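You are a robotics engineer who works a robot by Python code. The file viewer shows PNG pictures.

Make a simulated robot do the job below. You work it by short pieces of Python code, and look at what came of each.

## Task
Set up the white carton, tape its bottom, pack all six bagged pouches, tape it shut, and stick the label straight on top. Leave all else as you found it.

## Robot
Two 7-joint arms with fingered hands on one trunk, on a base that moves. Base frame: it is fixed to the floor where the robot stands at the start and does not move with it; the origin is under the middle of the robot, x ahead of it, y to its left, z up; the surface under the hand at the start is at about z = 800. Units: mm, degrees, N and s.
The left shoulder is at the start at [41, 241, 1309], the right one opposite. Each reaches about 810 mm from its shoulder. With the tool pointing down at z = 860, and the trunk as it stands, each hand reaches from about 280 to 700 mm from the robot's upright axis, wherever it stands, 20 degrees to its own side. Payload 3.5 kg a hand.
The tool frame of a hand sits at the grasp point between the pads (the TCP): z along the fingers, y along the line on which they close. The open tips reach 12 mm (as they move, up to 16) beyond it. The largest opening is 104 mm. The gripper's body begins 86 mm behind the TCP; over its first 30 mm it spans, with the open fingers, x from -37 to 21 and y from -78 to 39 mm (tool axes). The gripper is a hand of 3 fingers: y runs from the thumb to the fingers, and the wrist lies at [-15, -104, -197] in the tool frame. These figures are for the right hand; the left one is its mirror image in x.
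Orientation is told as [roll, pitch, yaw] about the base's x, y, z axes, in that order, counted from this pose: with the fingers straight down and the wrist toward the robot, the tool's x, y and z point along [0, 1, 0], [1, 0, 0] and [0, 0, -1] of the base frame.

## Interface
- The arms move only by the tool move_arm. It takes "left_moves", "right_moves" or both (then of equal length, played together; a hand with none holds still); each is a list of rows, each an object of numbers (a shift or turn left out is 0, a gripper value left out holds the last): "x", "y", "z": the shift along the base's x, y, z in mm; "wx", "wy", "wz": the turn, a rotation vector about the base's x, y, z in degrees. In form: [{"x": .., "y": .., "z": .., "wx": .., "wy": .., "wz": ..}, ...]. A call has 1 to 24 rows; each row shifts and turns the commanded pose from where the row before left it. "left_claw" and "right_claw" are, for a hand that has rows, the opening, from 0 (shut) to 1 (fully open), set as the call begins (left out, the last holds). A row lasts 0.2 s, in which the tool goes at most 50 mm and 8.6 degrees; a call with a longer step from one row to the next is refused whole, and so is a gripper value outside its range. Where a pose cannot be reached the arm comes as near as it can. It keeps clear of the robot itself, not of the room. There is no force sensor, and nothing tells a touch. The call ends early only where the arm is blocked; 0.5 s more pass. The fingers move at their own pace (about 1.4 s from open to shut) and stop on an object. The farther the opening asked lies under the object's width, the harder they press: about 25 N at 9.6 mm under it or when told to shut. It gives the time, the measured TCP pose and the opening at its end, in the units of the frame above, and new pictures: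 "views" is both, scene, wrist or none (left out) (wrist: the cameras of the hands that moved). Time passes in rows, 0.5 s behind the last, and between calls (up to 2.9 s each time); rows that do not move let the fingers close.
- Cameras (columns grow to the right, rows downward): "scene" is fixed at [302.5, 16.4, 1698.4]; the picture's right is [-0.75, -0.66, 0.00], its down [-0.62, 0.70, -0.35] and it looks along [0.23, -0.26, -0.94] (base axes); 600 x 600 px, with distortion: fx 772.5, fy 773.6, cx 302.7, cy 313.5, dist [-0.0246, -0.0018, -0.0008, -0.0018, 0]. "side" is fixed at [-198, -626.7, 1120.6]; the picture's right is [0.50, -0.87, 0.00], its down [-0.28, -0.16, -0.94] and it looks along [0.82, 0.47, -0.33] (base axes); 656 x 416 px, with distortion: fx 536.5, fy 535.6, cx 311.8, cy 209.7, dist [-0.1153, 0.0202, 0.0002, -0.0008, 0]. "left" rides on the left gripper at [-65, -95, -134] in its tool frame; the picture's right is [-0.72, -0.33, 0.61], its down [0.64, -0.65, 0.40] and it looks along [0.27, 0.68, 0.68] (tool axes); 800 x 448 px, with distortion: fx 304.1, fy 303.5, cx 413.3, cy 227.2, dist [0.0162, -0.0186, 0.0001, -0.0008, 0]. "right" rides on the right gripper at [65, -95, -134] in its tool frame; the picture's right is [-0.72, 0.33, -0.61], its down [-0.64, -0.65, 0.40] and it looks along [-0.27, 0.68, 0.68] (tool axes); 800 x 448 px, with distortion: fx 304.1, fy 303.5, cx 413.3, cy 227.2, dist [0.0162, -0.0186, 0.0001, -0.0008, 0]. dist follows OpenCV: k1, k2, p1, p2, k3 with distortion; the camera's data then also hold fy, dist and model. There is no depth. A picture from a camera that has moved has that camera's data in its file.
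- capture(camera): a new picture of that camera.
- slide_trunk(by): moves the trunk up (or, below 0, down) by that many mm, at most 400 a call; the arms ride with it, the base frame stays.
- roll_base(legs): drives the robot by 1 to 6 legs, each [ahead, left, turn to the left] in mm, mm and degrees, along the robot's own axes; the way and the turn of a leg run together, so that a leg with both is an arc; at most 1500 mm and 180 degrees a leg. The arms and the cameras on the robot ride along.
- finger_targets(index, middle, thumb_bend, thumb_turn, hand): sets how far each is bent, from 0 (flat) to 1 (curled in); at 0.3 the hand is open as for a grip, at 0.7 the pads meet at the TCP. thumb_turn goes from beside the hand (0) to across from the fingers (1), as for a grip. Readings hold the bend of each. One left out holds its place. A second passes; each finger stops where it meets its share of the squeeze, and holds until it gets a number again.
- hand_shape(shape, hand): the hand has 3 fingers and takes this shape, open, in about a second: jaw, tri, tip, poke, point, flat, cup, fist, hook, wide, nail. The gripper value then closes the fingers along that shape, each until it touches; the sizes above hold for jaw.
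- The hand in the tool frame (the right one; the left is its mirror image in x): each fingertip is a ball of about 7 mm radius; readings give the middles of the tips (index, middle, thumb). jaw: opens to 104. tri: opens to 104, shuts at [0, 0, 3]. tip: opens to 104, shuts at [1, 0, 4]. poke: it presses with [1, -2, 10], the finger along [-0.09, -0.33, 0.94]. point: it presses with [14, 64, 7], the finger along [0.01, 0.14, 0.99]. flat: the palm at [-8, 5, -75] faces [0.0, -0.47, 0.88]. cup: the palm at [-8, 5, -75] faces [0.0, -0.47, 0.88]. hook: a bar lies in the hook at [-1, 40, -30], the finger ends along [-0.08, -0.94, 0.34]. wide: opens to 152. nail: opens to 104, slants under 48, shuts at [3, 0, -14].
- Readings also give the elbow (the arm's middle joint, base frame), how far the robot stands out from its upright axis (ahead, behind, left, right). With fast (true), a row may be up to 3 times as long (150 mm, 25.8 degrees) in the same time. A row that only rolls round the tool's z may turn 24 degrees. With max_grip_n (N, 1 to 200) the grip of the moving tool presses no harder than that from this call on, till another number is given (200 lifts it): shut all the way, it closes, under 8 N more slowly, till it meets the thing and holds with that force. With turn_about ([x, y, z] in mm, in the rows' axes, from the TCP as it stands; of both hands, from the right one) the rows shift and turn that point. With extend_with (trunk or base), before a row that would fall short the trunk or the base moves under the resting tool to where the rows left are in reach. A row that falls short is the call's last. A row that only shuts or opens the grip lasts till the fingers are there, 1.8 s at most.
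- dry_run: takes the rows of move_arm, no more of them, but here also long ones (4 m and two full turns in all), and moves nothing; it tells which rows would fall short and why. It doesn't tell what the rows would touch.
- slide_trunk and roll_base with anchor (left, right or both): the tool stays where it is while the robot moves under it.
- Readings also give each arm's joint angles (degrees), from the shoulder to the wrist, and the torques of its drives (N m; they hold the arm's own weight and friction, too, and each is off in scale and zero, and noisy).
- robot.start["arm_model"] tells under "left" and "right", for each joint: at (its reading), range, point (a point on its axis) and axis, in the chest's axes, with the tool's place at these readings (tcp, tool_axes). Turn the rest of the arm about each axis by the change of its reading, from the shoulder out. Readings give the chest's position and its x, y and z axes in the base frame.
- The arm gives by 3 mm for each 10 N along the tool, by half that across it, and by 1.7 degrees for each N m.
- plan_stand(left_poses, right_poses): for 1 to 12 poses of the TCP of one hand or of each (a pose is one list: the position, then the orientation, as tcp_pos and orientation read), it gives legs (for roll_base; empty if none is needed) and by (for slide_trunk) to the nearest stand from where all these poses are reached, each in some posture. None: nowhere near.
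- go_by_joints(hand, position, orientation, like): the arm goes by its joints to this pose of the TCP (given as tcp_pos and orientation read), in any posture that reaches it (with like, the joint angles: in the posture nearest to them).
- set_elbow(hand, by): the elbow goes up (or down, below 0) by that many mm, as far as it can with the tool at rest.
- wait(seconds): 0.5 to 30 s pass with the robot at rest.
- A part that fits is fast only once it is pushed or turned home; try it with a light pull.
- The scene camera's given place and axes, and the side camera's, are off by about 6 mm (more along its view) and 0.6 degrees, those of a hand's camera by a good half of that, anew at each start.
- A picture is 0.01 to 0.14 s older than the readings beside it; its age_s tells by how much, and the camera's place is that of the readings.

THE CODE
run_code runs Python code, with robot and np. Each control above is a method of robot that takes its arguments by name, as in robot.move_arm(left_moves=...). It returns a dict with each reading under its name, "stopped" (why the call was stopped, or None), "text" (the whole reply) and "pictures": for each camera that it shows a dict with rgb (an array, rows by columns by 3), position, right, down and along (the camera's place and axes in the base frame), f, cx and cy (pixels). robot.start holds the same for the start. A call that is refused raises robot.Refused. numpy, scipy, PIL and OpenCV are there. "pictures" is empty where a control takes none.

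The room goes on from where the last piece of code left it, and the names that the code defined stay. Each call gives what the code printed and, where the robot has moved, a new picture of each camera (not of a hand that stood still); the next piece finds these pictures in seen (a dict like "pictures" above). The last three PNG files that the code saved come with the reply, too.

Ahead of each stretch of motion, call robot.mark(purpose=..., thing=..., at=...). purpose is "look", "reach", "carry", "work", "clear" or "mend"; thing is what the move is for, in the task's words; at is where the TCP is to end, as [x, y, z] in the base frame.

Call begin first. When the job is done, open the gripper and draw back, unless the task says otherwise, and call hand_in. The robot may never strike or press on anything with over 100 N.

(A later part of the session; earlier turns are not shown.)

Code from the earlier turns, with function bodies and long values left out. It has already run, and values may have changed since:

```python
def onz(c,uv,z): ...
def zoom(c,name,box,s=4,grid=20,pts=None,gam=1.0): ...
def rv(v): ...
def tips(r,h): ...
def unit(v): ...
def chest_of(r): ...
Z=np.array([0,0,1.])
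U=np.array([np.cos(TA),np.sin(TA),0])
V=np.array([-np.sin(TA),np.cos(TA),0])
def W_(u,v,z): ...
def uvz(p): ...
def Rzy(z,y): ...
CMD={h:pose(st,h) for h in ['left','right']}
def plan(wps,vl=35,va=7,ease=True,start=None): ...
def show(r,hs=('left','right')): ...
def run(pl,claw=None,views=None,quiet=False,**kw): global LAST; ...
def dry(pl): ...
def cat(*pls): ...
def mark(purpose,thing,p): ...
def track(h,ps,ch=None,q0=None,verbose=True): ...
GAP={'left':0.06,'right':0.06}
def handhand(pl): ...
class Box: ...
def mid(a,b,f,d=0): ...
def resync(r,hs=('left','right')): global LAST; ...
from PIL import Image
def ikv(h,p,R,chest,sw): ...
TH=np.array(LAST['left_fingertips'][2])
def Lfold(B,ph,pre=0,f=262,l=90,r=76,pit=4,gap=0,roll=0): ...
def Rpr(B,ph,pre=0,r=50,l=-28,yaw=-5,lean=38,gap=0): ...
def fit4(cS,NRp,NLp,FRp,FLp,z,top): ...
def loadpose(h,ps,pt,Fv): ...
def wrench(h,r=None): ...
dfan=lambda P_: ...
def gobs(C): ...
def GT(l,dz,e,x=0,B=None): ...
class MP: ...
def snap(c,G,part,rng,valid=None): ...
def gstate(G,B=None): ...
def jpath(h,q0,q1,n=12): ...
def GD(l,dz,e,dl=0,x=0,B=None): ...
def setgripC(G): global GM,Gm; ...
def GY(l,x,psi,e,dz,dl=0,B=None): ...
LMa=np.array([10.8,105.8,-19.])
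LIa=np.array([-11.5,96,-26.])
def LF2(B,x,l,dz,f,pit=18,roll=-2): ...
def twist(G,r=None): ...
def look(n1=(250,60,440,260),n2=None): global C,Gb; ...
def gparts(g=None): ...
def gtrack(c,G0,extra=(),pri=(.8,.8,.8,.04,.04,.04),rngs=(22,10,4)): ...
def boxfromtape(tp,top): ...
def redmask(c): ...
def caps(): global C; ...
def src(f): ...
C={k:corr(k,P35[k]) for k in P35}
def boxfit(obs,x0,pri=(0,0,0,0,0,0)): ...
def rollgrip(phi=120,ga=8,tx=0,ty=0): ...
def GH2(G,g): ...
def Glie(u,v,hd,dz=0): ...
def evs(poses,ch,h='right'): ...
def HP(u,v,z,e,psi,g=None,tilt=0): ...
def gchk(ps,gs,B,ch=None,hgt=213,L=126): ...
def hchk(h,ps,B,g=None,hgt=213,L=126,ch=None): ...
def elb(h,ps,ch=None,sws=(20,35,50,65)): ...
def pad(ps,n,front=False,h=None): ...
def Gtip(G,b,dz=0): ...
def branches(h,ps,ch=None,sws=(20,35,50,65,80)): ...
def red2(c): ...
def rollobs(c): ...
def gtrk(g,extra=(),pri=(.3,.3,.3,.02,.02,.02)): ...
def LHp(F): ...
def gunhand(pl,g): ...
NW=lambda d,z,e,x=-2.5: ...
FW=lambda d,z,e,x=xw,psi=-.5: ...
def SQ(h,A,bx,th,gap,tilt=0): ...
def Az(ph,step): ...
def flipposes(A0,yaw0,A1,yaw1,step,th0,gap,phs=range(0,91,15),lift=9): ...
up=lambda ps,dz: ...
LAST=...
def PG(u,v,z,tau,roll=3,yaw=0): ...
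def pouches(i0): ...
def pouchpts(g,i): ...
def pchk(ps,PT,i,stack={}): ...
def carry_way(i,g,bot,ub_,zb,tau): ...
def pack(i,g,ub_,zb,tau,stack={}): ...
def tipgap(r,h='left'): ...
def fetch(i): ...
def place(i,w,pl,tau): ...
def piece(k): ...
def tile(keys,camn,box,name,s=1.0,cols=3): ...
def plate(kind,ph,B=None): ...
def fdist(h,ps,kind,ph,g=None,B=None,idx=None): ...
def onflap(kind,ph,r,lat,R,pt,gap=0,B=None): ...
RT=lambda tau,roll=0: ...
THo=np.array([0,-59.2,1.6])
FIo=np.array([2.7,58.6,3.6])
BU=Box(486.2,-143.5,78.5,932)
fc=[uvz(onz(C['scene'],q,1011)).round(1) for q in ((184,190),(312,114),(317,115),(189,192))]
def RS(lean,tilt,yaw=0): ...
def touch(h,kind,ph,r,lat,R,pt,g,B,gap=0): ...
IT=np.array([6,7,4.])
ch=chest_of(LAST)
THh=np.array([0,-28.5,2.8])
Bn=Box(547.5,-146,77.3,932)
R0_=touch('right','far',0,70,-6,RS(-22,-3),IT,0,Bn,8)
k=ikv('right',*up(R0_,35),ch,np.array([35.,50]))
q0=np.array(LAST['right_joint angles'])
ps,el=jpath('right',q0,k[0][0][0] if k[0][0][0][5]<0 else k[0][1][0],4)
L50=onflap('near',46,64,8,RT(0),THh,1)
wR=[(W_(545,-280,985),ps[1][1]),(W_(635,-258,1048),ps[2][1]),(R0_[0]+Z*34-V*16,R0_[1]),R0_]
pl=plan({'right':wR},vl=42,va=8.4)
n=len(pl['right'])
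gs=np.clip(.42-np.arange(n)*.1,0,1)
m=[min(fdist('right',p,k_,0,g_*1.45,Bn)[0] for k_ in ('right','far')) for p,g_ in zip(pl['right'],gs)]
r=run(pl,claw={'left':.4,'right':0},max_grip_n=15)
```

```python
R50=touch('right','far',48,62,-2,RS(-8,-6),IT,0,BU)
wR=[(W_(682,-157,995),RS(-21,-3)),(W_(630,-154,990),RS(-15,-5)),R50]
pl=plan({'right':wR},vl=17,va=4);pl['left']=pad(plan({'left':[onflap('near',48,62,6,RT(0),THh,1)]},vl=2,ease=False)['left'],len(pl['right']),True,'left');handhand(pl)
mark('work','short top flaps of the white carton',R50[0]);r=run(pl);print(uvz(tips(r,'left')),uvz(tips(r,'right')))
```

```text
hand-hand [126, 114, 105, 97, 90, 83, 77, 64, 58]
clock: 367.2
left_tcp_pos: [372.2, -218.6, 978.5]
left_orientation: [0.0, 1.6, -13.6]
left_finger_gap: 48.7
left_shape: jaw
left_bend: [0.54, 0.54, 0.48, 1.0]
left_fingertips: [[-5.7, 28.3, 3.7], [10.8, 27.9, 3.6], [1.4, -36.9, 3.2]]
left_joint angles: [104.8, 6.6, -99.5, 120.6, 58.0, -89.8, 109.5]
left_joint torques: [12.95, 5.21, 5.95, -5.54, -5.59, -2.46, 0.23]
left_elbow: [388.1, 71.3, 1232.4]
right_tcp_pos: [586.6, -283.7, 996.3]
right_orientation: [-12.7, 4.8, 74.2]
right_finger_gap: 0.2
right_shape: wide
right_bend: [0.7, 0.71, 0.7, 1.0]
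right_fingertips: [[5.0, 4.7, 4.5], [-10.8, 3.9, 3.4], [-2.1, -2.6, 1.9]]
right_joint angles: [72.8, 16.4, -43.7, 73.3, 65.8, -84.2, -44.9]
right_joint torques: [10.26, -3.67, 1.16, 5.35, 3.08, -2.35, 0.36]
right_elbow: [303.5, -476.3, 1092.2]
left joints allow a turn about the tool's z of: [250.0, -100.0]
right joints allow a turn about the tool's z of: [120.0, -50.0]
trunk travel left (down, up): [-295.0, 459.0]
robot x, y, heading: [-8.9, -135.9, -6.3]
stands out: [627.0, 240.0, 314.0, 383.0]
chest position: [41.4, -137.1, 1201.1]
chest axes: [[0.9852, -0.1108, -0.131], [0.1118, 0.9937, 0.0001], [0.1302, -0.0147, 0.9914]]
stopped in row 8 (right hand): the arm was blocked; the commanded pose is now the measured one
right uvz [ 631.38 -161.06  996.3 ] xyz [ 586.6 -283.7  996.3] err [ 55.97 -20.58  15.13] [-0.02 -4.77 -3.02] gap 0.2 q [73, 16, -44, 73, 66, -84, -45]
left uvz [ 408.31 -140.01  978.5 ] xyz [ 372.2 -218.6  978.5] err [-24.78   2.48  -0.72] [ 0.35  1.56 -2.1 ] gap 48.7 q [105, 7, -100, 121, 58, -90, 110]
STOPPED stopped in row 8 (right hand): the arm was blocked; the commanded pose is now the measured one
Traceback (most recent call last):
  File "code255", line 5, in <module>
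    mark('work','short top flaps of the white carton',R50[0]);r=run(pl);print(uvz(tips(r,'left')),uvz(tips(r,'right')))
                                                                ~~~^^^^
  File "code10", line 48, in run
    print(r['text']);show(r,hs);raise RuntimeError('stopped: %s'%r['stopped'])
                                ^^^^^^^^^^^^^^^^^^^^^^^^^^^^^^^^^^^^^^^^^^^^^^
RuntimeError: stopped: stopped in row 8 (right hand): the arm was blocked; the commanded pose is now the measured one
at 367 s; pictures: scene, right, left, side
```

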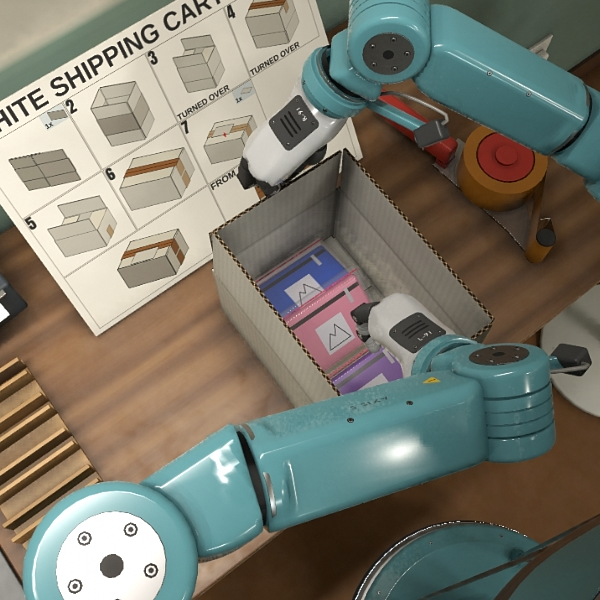

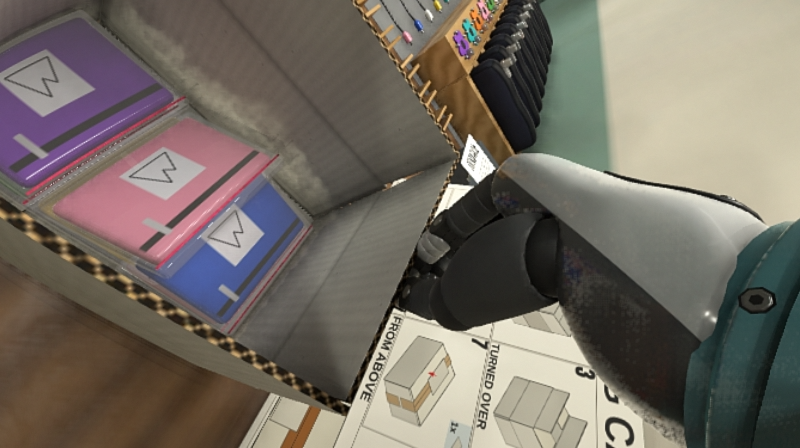

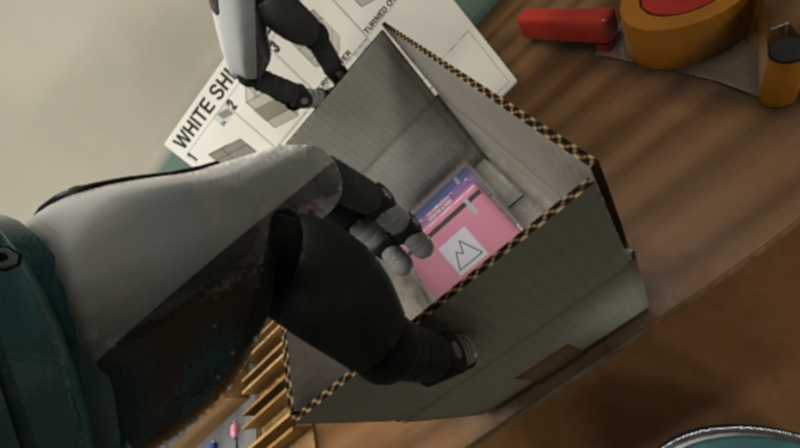

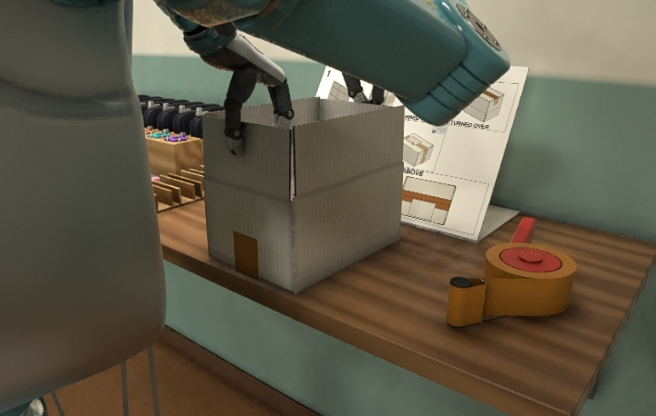

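```python
caps();P45=dict(C);resync(LAST)
L_,R_=CMD['left'],CMD['right']
mark('mend','white carton: ease the jammed short flaps',L_[0]-U*14)
r=run(plan({'left':[(L_[0]-U*16,L_[1])],'right':[(R_[0]+U*6,R_[1])]},vl=8,ease=False));print(r['left_joint torques'],r['right_joint torques'],r['left_fingertips'],uvz(tips(r,'left')),uvz(tips(r,'right')))
zoom(P45['right'],'a.png',(360,120,500,230),8,10,None,.8);zoom(P45['left'],'b.png',(260,300,400,440),7,10,None,.6);zoom(P45['scene'],'c.png',(195,130,375,290),6,10,None,.8)
```

```text
left uvz [ 392.95 -139.25  977.7 ] xyz [ 357.3 -214.8  977.7] err [ 0.78  0.61 -0.8 ] [-0.07  0.12  0.2 ] gap 36.0 q [104, 6, -99, 123, 58, -92, 112]
right uvz [ 636.99 -160.02  996.9 ] xyz [ 592.3 -283.8  996.9] err [-0.18  1.1   0.6 ] [ 0.04 -0.22  0.12] gap 0.2 q [73, 16, -44, 72, 66, -84, -46]
[12.68, 3.48, 6.35, -3.97, -4.37, -2.35, 0.24] [10.8, -3.04, 1.14, 3.91, 2.24, -2.22, 0.24] [[-5.7, 28.3, 3.7], [10.8, 27.9, 3.6], [-1.4, -20.0, 1.3]] [[ 420.92 -145.89  973.17]
 [ 421.07 -129.39  973.26]
 [ 372.89 -139.99  977.  ]] [[ 632.17 -153.08  991.33]
 [ 649.12 -153.81  995.19]
 [ 636.9  -168.43  994.83]]
at 368 s; pictures: scene, right, left, side, a.png, b.png, c.png
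```

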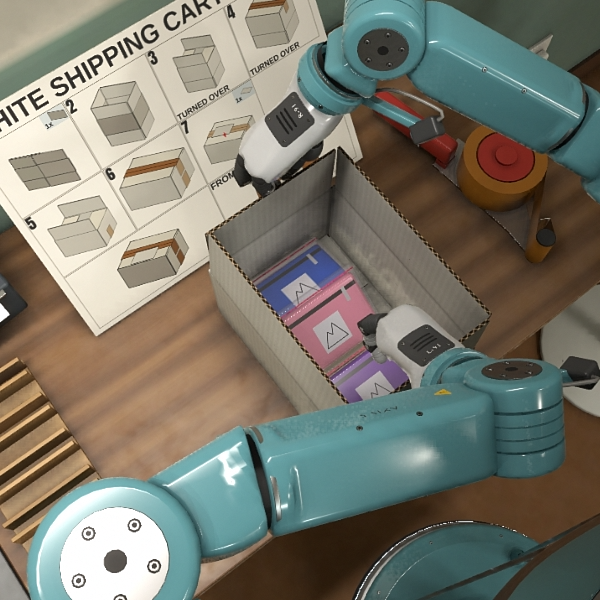

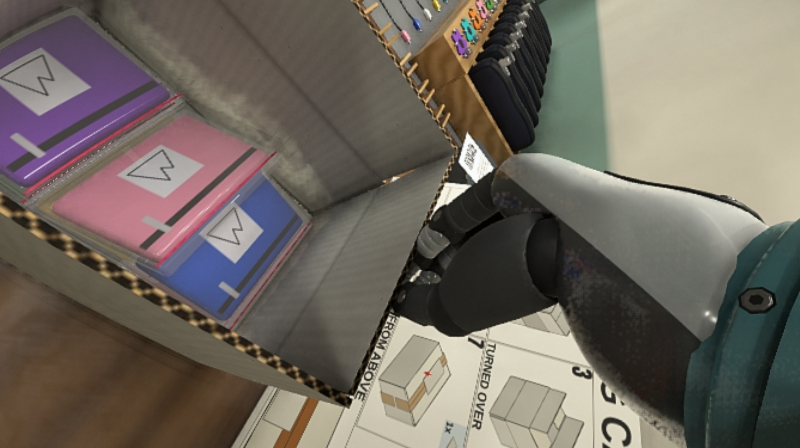

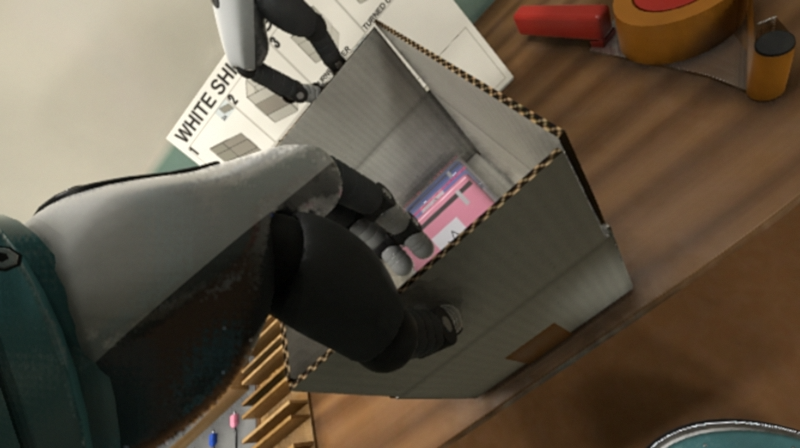

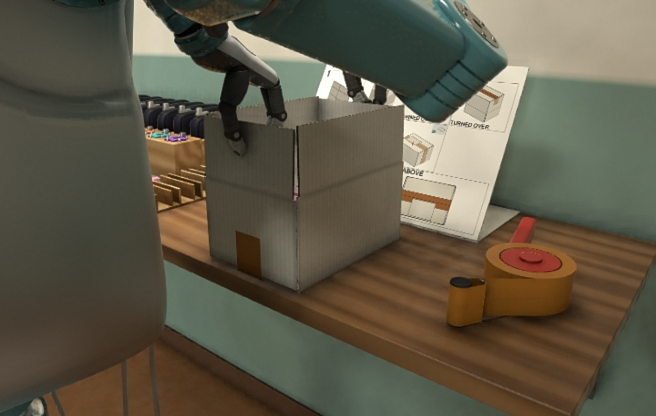

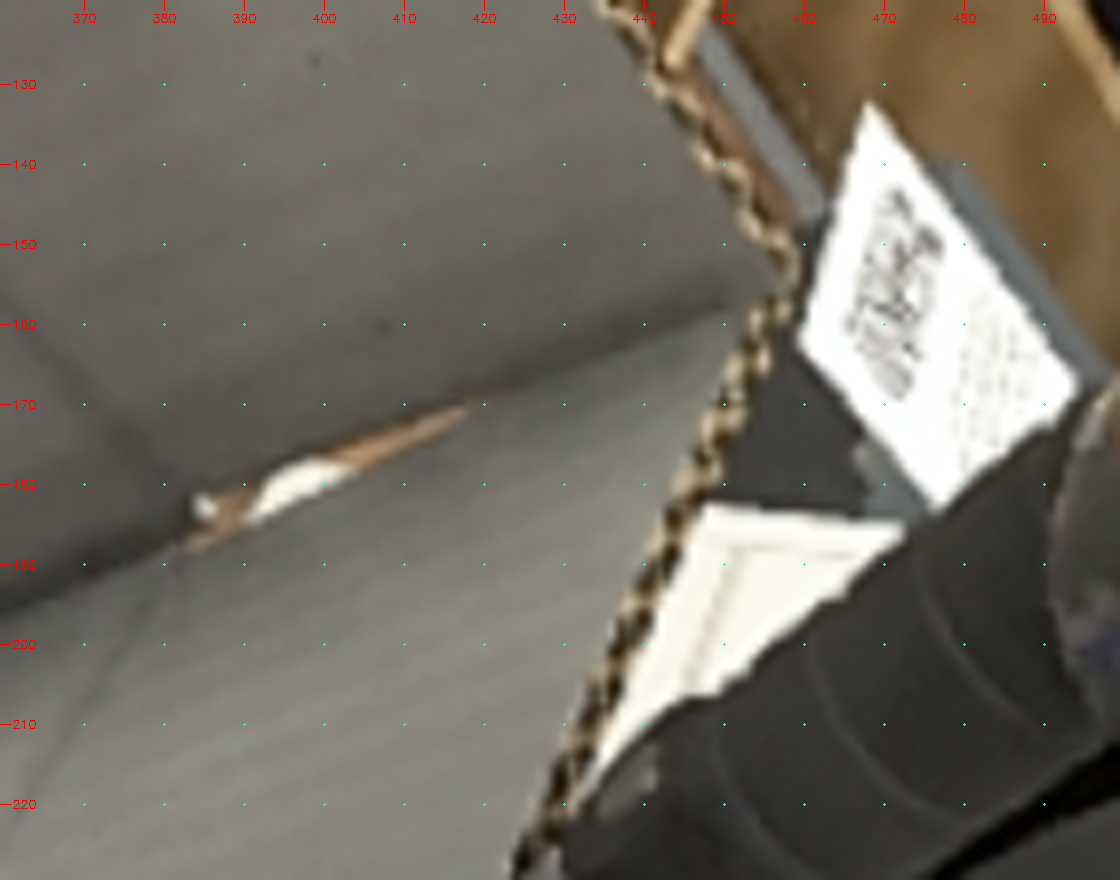

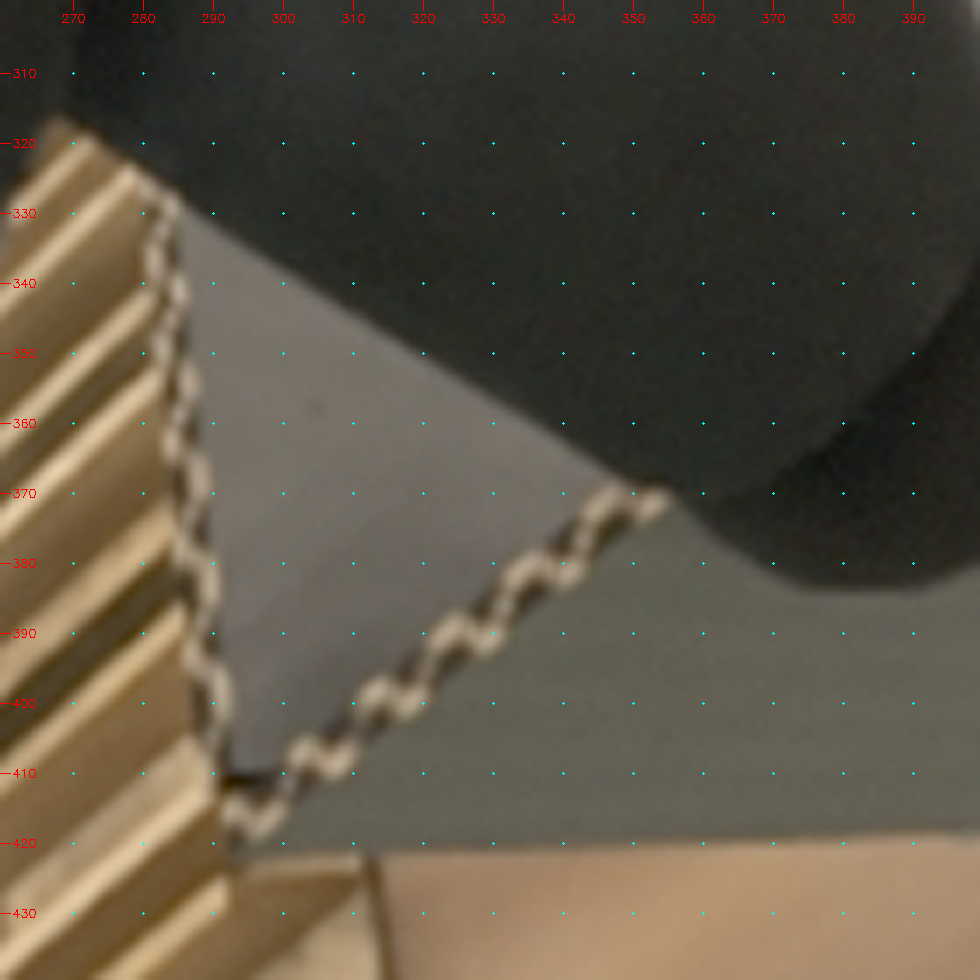

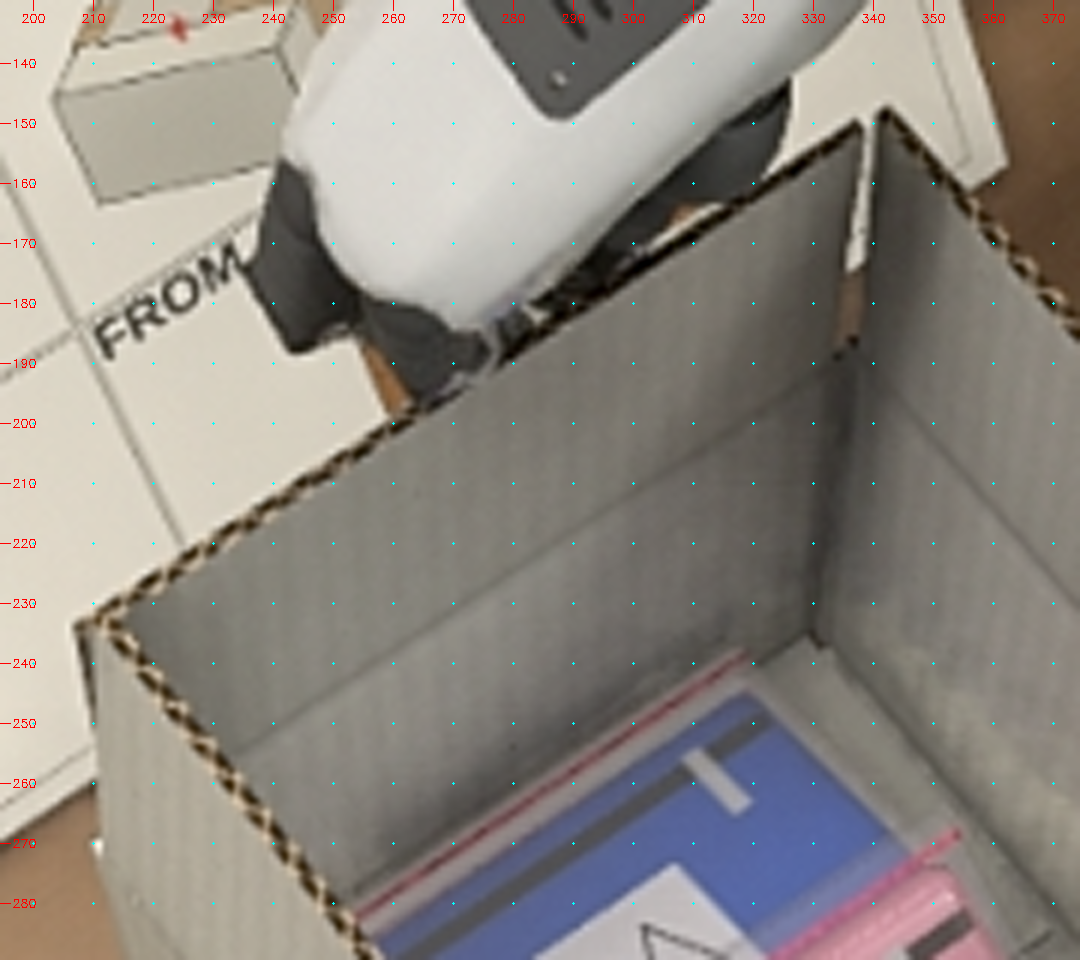

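```python
caps();fc=[uvz(onz(C['scene'],q,1011)).round(1) for q in ((205.5,233),(335,147.5),(339,146),(491,313),(209.5,232))];print(fc)
print(uvz(onz(C['side'],(299,292),801)),uvz(onz(C['side'],(210,259),801)))
Bn=Box(501,-140,77.5,932);RLb=rv(Z*-1)@RT(0)
L1=(Bn.P(20,79,48),RLb);L2=(Bn.P(67,79,48),RLb)
print(uvz(L1[0]+RLb@THo),uvz(L2[0]+RLb@FIo),fdist('left',L2,'left',4,1,Bn),fdist('left',L2,'near',0,1,Bn))
```

```text
[array([ 619.6,  -58.7, 1011. ]), array([ 620.9, -222.5, 1011. ]), array([ 619.9, -226.9, 1011. ]), array([ 386.1, -230.5, 1011. ]), array([ 618.1,  -62.5, 1011. ])]
[ 381.32 -231.88  801.  ] [372.31 -63.8  801.  ]
[ 363.17 -117.59  978.4 ] [481.82 -69.95 976.4 ] (-8, 4) (0, 12)
at 368 s; pictures: none, as the robot has not moved
```

```python
Bn=Box(501,-143.5,79.7,932);RLb=rv(Z*1.2)@RT(0)
L1=(Bn.P(18,83,49),RLb);L2=(Bn.P(50,83,49),RLb);L3=(Bn.P(68.5,83,49),RLb)
pl=cat({'left':[CMD['left'],mid(CMD['left'],L1,.3),mid(CMD['left'],L1,.65),L1]},{'left':[mid(L1,L2,.5),L2,mid(L2,L3,.5),L3]})
mark('mend','left long top flap: hold it out of the way of the short flaps',L3[0]);r=run(pl,claw={'left':1});print(uvz(tips(r,'left')),r['left_fingertips'])
caps();zoom(C['right'],'a.png',(360,100,500,230),6,10,None,.8);zoom(C['scene'],'c.png',(185,130,375,290),5,10,None,.8)
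```

```text
left uvz [423.93 -76.31 984.1 ] xyz [ 400.2 -159.3  984.1] err [ 7.28 -1.03  3.1 ] [-0.17 -0.38  0.5 ] gap 97.1 q [106, 18, -102, 128, 55, -89, 109]
[[482.19 -80.39 981.32]
 [481.51 -63.71 980.09]
 [366.06 -78.13 982.4 ]] [[-5.8, 58.1, 3.2], [10.9, 57.9, 4.4], [-0.1, -57.9, 1.3]]
at 377 s; pictures: scene, right, left, side, a.png, c.png
```

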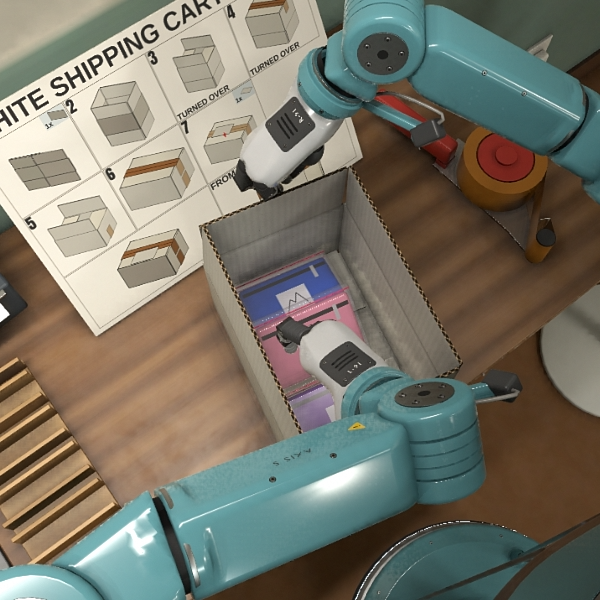

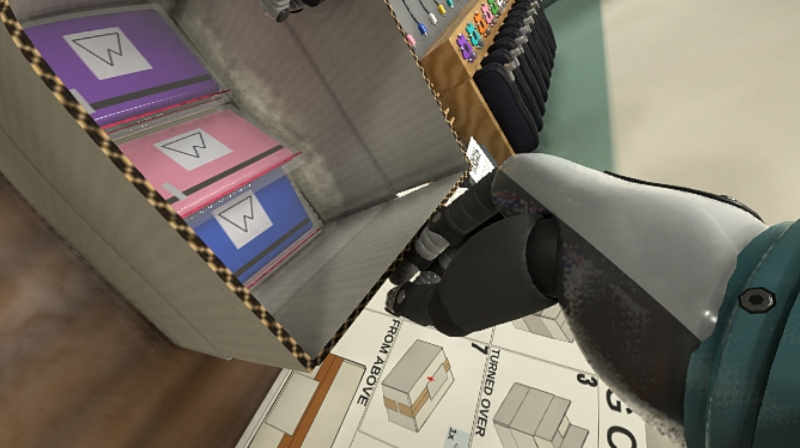

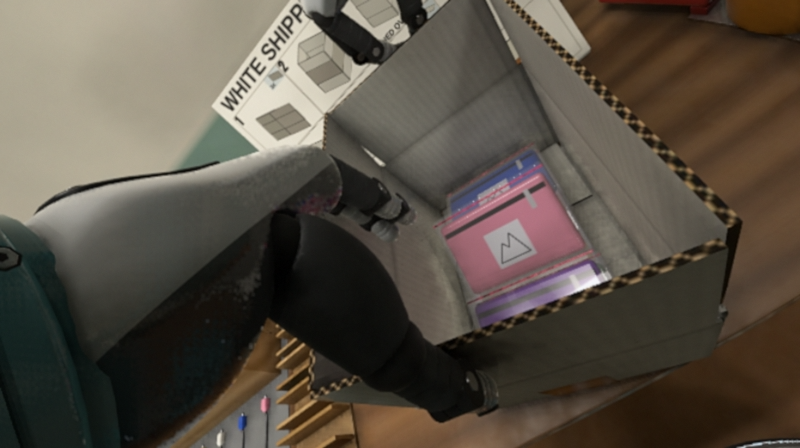

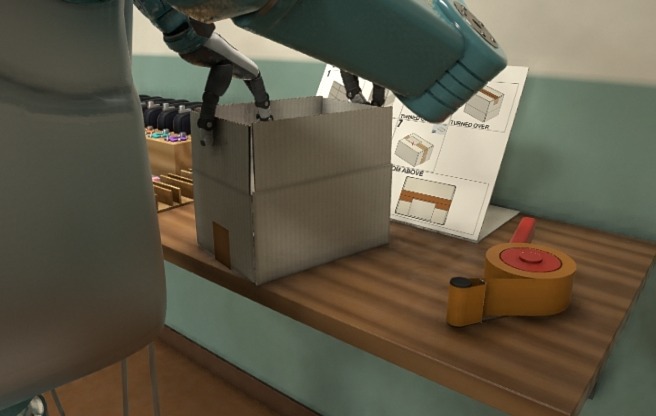

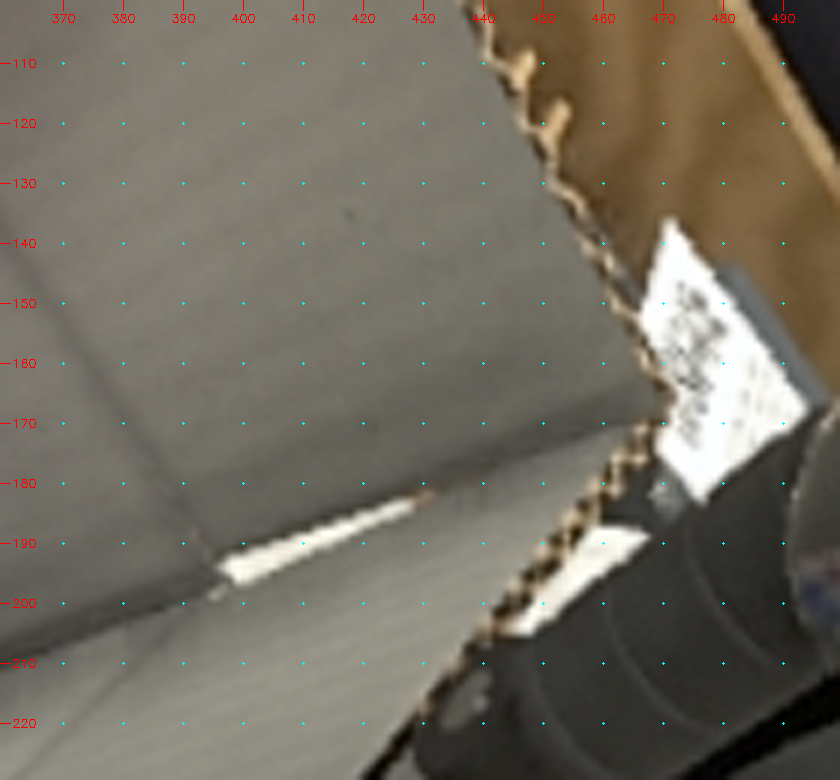

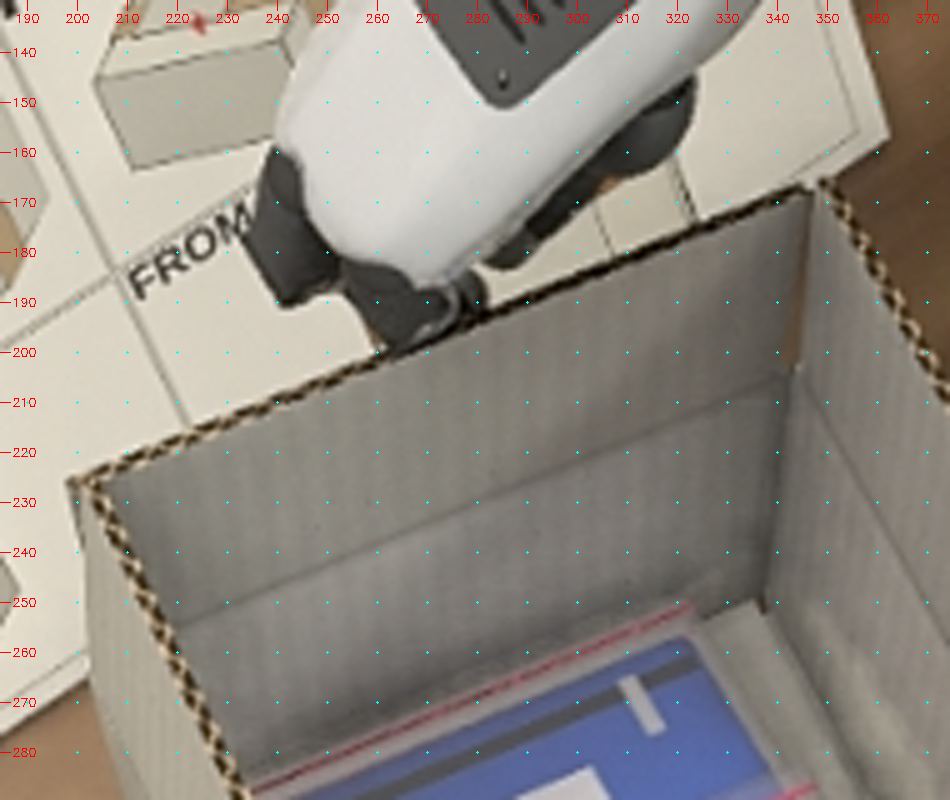

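```python
resync(LAST,('left',))
a_,b_,c_=[onz(C['scene'],q,1011) for q in ((198.5,226),(346,166.5),(463,367))];print(uvz(a_),uvz(b_),uvz(c_),uvz(onz(C['side'],(256,284),801)),uvz(onz(C['side'],(389,243),801)))
xx=unit(a_-b_);yy=np.cross(Z,xx);cc=uvz((a_+b_)/2+yy*120);Bn=Box(cc[0],cc[1],np.degrees(np.arctan2(xx[1],xx[0])),932);print(cc,Bn.yaw,Bn.loc(c_),Bn.loc(tips(LAST,'left')),Bn.loc(tips(LAST,'right')))
R_=CMD['right'];w=[(R_[0]+U*5+Z*14,R_[1]),(R_[0]+Z*46,R_[1])]
mark('mend','long top flaps: spread them so the short flaps can pass',Bn.P(-12,-35,40))
r=run(plan({'right':w},vl=22,ease=False))
r=robot.roll_base(legs=[[-55,0,0]]);resync(r);show(r);print(r['robot x, y, heading'],Bn.loc(tips(r,'left')),Bn.loc(tips(r,'right')))
```

```text
[ 630.14  -57.45 1011.  ] [ 596.24 -217.67 1011.  ] [ 361.49 -173.32 1011.  ] [ 361.   -173.75  801.  ] [ 593.12 -228.64  801.  ]
[ 495.79 -112.72 1011.  ] 66.55402598372774 [-87.08 118.85  79.  ] [[ 28.81  19.99  49.32]
 [ 44.99  24.12  48.09]
 [  6.98 134.08  50.4 ]] [[ -11.25 -136.74   57.39]
 [  -8.16 -153.42   61.27]
 [ -25.14 -144.76   60.97]]
right uvz [ 633.95 -159.62 1039.3 ] xyz [ 589.4 -282.8 1039.3] err [-3.08  2.1  -3.  ] [-0.18 -0.26  1.13] gap 0.2 q [78, 15, -43, 71, 68, -88, -45]
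left uvz [370.05 -81.36 981.9 ] xyz [ 346.4 -153.5  981.9] err [0. 0. 0.] [0. 0. 0.] gap 96.7 q [106, 18, -102, 128, 55, -89, 109]
right uvz [ 579.46 -163.66 1039.8 ] xyz [ 535.2 -275.9 1039.8] err [0. 0. 0.] [0. 0. 0.] gap 0.2 q [78, 15, -43, 71, 68, -88, -45]
[-57.3, -126.0, -6.4] [[ 12.83  71.67  47.12]
 [ 29.    75.83  45.89]
 [ -9.84 187.92  47.78]] [[ -26.85  -86.16  102.2 ]
 [ -23.75 -102.84  106.08]
 [ -40.74  -94.21  105.76]]
at 380 s; pictures: scene, right, left, side
```

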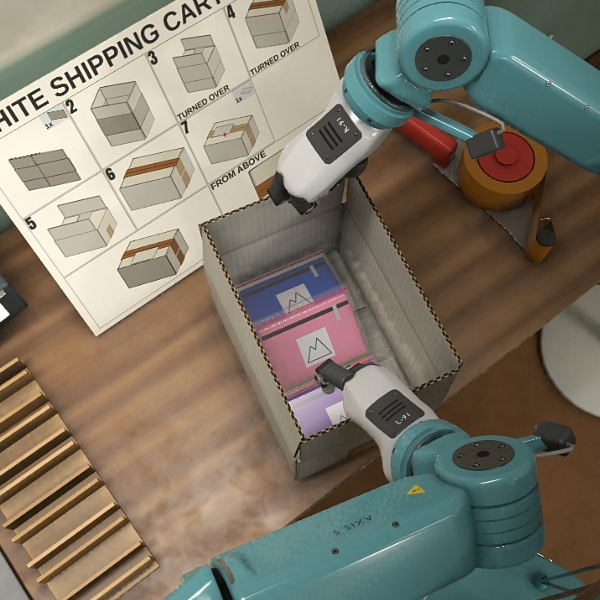

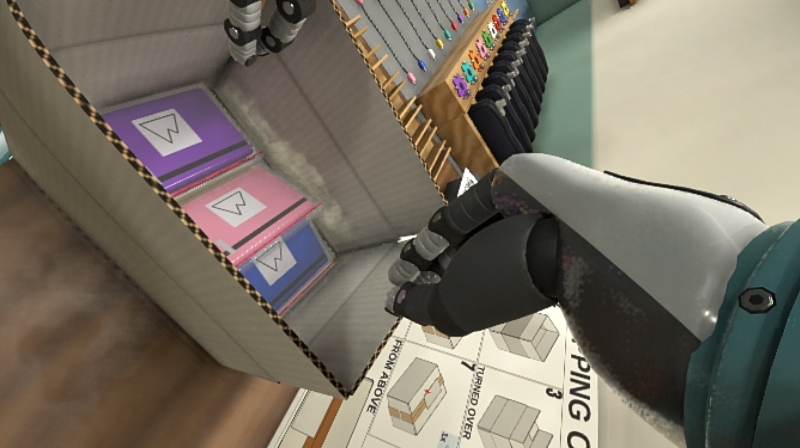

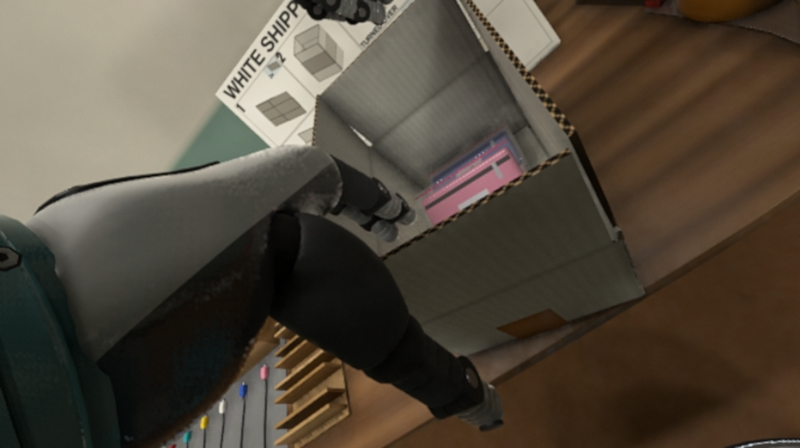

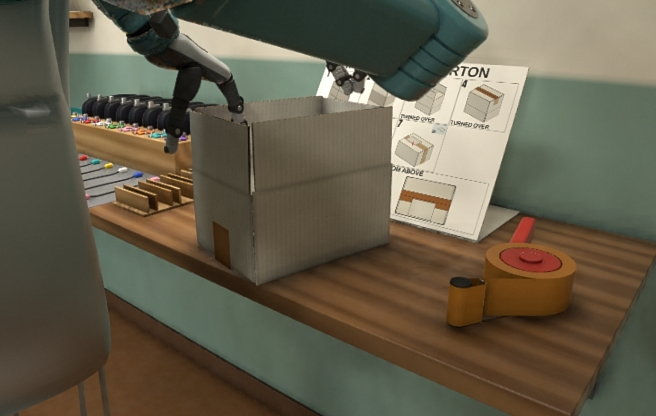

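```python
def Rspr(B,dz,l=-25,x=-11): return B.P(x,l,dz),Rzy(-Z,B.x)
w=[mid(CMD['right'],Rspr(Bn,104),.6),Rspr(Bn,85),Rspr(Bn,40)]
pl=plan({'right':w},vl=28,va=7);GAP.update(left=1,right=1);handhand({'right':pl['right'],'left':[CMD['left']]*len(pl['right'])});print([min(fdist('right',p,k_,0,1,Bn)[0] for k_ in ('left','right','far')) for p in pl['right']]);d=dry(pl)
r=run(pl,claw={'right':.62},max_grip_n=200);print(r['right_bend'],r['right_fingertips'])
r=robot.finger_targets(index=0.0,middle=0.02,thumb_bend=0.0,hand='right');LAST=r;print(r['right_bend'],r['right_fingertips'],Bn.loc(tips(r,'right')))
```

```text
hand-hand [111, 95, 77, 70, 67, 64]
[16, 13, 6, 3, 3, 3]
every row is in reach
right fingertips at the last pose, as now bent (base frame): [[479.0, -221.0, 969.0], [495.0, -227.0, 969.0], [479.0, -237.0, 970.0]]
right uvz [ 516.65 -128.78  971.6 ] xyz [ 480.6 -229.2  971.6] err [-1.32  0.14 -0.4 ] [-0.22 -0.01 -0.05] gap 96.5 q [65, 15, -42, 82, 66, -85, -27]
[0.33, 0.34, 0.33, 0.98] [[5.7, 54.9, 3.7], [-10.9, 53.4, 4.5], [0.4, -54.8, 3.2]]
[0.19, 0.08, 0.03, 1.0] [[8.6, 72.9, -4.0], [-10.8, 96.1, -13.0], [-12.1, -73.3, -7.2]] [[ 62.38 -15.01  43.43]
 [ 85.67 -34.36  52.3 ]
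 [-83.77 -35.82  47.98]]
at 386 s; pictures: scene, right, side
```

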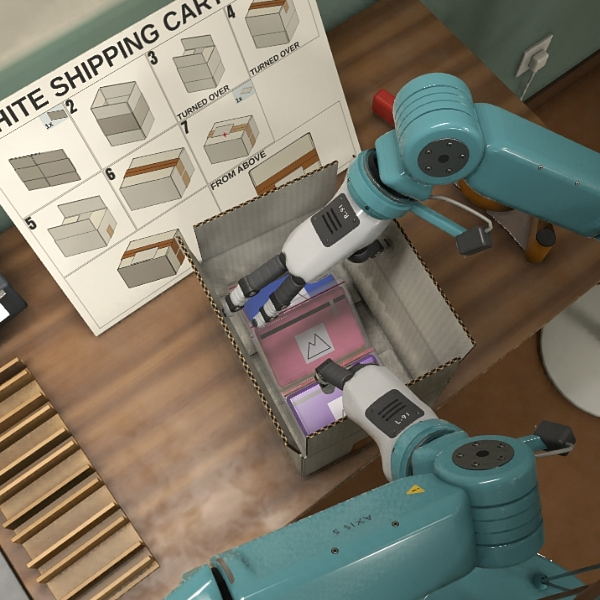

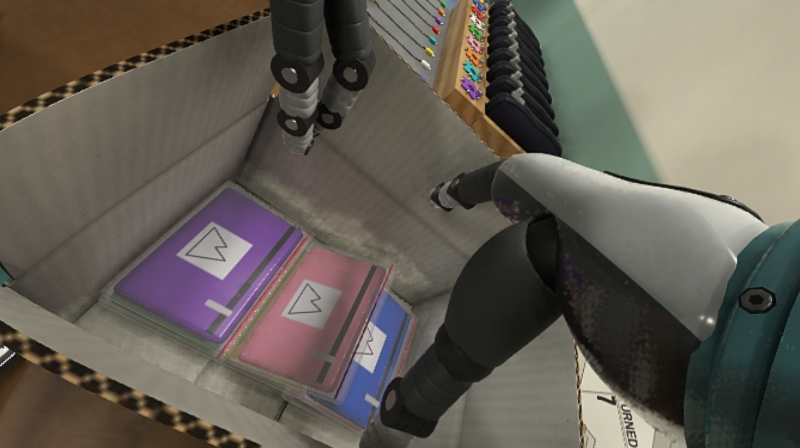

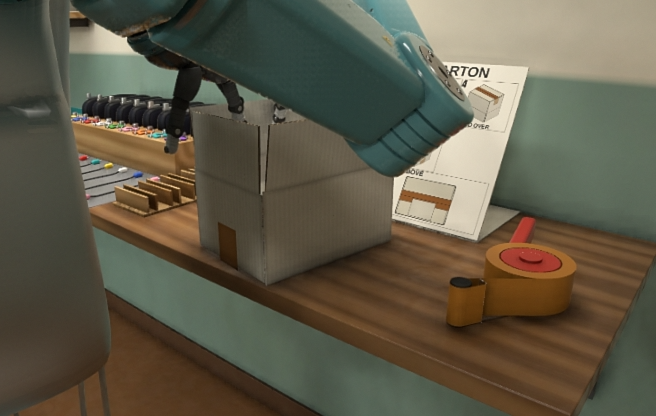

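```python
C=caps()
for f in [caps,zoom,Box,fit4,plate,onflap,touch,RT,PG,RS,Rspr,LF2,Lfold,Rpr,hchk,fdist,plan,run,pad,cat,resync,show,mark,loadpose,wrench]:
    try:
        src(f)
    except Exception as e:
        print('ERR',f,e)
```

```text
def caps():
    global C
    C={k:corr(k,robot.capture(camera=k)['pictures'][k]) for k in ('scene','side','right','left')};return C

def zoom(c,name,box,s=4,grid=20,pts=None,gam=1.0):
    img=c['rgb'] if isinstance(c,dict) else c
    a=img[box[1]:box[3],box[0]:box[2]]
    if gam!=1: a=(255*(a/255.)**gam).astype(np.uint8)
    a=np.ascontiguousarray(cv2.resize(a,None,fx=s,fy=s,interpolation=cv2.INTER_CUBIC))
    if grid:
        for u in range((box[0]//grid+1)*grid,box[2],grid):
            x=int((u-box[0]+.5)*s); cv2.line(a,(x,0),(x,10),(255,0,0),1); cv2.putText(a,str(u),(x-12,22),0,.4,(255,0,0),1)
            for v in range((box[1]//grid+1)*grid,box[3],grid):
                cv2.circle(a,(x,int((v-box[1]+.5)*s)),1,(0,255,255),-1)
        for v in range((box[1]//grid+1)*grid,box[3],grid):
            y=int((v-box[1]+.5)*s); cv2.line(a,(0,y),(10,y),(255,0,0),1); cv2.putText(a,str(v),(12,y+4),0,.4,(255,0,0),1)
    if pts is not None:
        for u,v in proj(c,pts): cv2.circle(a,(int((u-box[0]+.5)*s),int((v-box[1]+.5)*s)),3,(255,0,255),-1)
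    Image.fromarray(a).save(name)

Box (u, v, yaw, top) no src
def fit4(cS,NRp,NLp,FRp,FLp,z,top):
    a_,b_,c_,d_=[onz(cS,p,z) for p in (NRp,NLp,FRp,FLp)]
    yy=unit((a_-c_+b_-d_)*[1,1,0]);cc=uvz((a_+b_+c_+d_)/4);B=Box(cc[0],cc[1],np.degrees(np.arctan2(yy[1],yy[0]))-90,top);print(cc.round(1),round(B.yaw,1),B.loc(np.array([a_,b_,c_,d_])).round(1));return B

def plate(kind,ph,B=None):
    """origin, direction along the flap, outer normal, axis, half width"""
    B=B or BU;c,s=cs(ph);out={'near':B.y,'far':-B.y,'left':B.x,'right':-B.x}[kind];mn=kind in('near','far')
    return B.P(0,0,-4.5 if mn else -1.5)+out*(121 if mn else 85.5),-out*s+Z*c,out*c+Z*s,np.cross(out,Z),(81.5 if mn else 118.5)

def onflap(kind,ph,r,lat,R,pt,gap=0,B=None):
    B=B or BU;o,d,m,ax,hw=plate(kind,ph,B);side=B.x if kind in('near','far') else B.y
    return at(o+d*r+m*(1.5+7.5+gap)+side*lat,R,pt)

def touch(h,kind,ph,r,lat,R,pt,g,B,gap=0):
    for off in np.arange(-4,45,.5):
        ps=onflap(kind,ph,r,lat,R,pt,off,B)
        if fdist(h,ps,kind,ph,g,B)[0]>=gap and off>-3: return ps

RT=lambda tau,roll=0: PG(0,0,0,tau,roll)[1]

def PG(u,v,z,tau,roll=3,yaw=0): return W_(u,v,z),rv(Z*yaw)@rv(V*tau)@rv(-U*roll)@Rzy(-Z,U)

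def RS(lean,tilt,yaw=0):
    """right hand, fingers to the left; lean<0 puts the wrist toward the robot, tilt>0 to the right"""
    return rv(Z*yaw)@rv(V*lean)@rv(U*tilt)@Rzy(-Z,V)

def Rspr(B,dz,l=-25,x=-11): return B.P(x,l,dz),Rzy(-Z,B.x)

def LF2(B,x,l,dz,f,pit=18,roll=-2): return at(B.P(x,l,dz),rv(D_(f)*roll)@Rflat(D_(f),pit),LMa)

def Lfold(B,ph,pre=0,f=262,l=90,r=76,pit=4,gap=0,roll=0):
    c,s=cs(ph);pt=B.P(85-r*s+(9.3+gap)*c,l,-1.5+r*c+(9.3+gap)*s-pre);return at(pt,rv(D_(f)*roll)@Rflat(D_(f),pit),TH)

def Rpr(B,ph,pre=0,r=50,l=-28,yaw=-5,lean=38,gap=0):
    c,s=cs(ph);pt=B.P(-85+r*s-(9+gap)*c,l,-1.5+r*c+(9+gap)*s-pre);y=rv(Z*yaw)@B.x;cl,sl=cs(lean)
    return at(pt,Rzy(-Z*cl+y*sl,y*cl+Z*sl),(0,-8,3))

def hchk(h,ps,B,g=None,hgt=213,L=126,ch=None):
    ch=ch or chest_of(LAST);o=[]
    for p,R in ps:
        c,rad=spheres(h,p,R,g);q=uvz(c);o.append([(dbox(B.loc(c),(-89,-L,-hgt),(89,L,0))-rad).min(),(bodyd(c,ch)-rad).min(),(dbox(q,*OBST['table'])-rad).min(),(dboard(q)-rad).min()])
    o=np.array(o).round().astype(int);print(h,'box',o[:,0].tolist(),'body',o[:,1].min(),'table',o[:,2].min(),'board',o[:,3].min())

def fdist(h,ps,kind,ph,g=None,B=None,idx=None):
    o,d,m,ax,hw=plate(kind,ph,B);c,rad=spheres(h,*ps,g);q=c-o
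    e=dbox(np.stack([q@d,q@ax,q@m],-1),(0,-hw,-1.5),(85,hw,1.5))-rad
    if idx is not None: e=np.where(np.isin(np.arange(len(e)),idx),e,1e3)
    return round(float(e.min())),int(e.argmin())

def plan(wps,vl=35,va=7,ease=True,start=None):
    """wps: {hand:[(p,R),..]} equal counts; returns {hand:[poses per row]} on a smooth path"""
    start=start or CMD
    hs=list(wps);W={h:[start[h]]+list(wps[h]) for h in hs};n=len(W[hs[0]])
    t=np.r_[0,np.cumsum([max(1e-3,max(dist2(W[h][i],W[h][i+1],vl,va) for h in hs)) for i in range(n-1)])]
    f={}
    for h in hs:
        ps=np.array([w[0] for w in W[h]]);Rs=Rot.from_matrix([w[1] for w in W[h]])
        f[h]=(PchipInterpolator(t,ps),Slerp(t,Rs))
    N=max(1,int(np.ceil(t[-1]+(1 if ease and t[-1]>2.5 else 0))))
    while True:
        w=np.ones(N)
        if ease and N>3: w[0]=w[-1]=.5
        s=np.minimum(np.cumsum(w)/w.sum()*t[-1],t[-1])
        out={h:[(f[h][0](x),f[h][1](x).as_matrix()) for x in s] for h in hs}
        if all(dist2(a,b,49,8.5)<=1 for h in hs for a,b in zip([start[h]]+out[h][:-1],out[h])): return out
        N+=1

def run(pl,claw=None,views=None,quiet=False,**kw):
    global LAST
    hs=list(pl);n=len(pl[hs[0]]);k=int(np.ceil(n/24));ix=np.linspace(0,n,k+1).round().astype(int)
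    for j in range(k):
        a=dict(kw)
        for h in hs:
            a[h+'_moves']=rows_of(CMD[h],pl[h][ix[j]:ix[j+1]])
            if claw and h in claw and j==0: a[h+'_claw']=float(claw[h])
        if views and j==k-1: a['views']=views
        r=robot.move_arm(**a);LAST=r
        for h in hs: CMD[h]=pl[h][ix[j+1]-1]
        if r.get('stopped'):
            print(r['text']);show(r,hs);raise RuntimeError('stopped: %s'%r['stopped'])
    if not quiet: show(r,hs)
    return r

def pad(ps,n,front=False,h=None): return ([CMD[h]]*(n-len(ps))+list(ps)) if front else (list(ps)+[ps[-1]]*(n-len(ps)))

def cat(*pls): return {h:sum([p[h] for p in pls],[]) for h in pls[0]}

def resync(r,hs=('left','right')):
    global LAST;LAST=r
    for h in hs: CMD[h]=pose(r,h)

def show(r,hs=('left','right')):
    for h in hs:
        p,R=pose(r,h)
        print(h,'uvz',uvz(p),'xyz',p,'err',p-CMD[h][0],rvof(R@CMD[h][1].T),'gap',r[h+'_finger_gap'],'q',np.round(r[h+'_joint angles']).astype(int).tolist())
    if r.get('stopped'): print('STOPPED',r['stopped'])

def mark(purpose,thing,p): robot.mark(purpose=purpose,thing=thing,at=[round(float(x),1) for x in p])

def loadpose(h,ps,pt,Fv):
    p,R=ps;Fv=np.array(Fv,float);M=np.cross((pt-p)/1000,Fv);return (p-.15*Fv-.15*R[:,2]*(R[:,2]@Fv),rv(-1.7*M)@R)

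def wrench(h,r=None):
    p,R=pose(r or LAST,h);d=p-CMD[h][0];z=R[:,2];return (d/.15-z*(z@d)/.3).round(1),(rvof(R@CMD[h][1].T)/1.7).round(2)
at 389 s; pictures: none, as the robot has not moved
```

```python
Image.fromarray(C['scene']['rgb']).resize((1200,1200),Image.BICUBIC).save('a.png')
Image.fromarray(C['side']['rgb']).resize((1312,832),Image.BICUBIC).save('b.png')
Image.fromarray(np.vstack([C['left']['rgb'],C['right']['rgb']])).save('c.png')
show(LAST);print(LAST['text'])
print(Bn.yaw,uvz(Bn.P(0,0,0)))
print(THo,FIo,THh,IT,LMa,LIa,TH)
import inspect
print([k for k in dir(Bn) if not k.startswith('__')])
```

```text
left uvz [368.6  -80.73 981.4 ] xyz [ 345.1 -152.6  981.4] err [-1.3  0.9 -0.5] [0. 0. 0.] gap 96.7 q [106, 18, -102, 128, 55, -89, 109]
right uvz [ 516.78 -127.94  972.1 ] xyz [ 480.9 -228.4  972.1] err [-1.02  0.94  0.1 ] [-0.54  0.02  0.05] gap 132.6 q [65, 15, -42, 82, 66, -85, -27]
clock: 385.5
left_tcp_pos: [345.1, -152.6, 981.4]
left_orientation: [-0.1, -0.4, -9.7]
left_finger_gap: 96.7
left_shape: jaw
left_bend: [0.31, 0.31, 0.34, 0.97]
left_fingertips: [[-5.8, 58.1, 3.2], [10.9, 57.9, 4.4], [-0.2, -60.2, 1.7]]
left_joint angles: [105.9, 18.1, -102.1, 127.5, 54.7, -89.0, 109.4]
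left_joint torques: [10.42, 0.91, 7.02, -0.53, -0.69, -0.34, 0.03]
left_elbow: [330.7, 138.1, 1236.4]
right_tcp_pos: [480.9, -228.4, 972.1]
right_orientation: [-0.2, 0.5, 66.6]
right_finger_gap: 132.6
right_shape: fingers
right_bend: [0.19, 0.08, 0.03, 1.0]
right_fingertips: [[8.6, 72.9, -4.0], [-10.8, 96.1, -13.0], [-12.1, -73.3, -7.2]]
right_joint angles: [65.0, 15.3, -41.8, 82.0, 66.2, -84.7, -27.0]
right_joint torques: [15.52, -0.54, 4.88, 3.55, 0.35, 0.67, 0.12]
right_elbow: [231.7, -462.8, 1060.5]
trunk travel left (down, up): [-297.0, 457.0]
robot x, y, heading: [-57.6, -126.0, -6.4]
stands out: [596.0, 240.0, 373.0, 376.0]
chest position: [-12.8, -131.4, 1202.2]
chest axes: [[0.9853, -0.1108, -0.1297], [0.1118, 0.9937, 0.0], [0.1289, -0.0145, 0.9916]]
66.55402598372774 [ 495.79 -112.72  932.  ]
[  0.  -59.2   1.6] [ 2.7 58.6  3.6] [  0.  -28.5   2.8] [6. 7. 4.] [ 10.8 105.8 -19. ] [-11.5  96.  -26. ] [-38.5  57.5 -48.1]
['P', 'R', 'c', 'loc', 'top', 'x', 'y', 'yaw']
at 389 s; pictures: a.png, b.png, c.png
```

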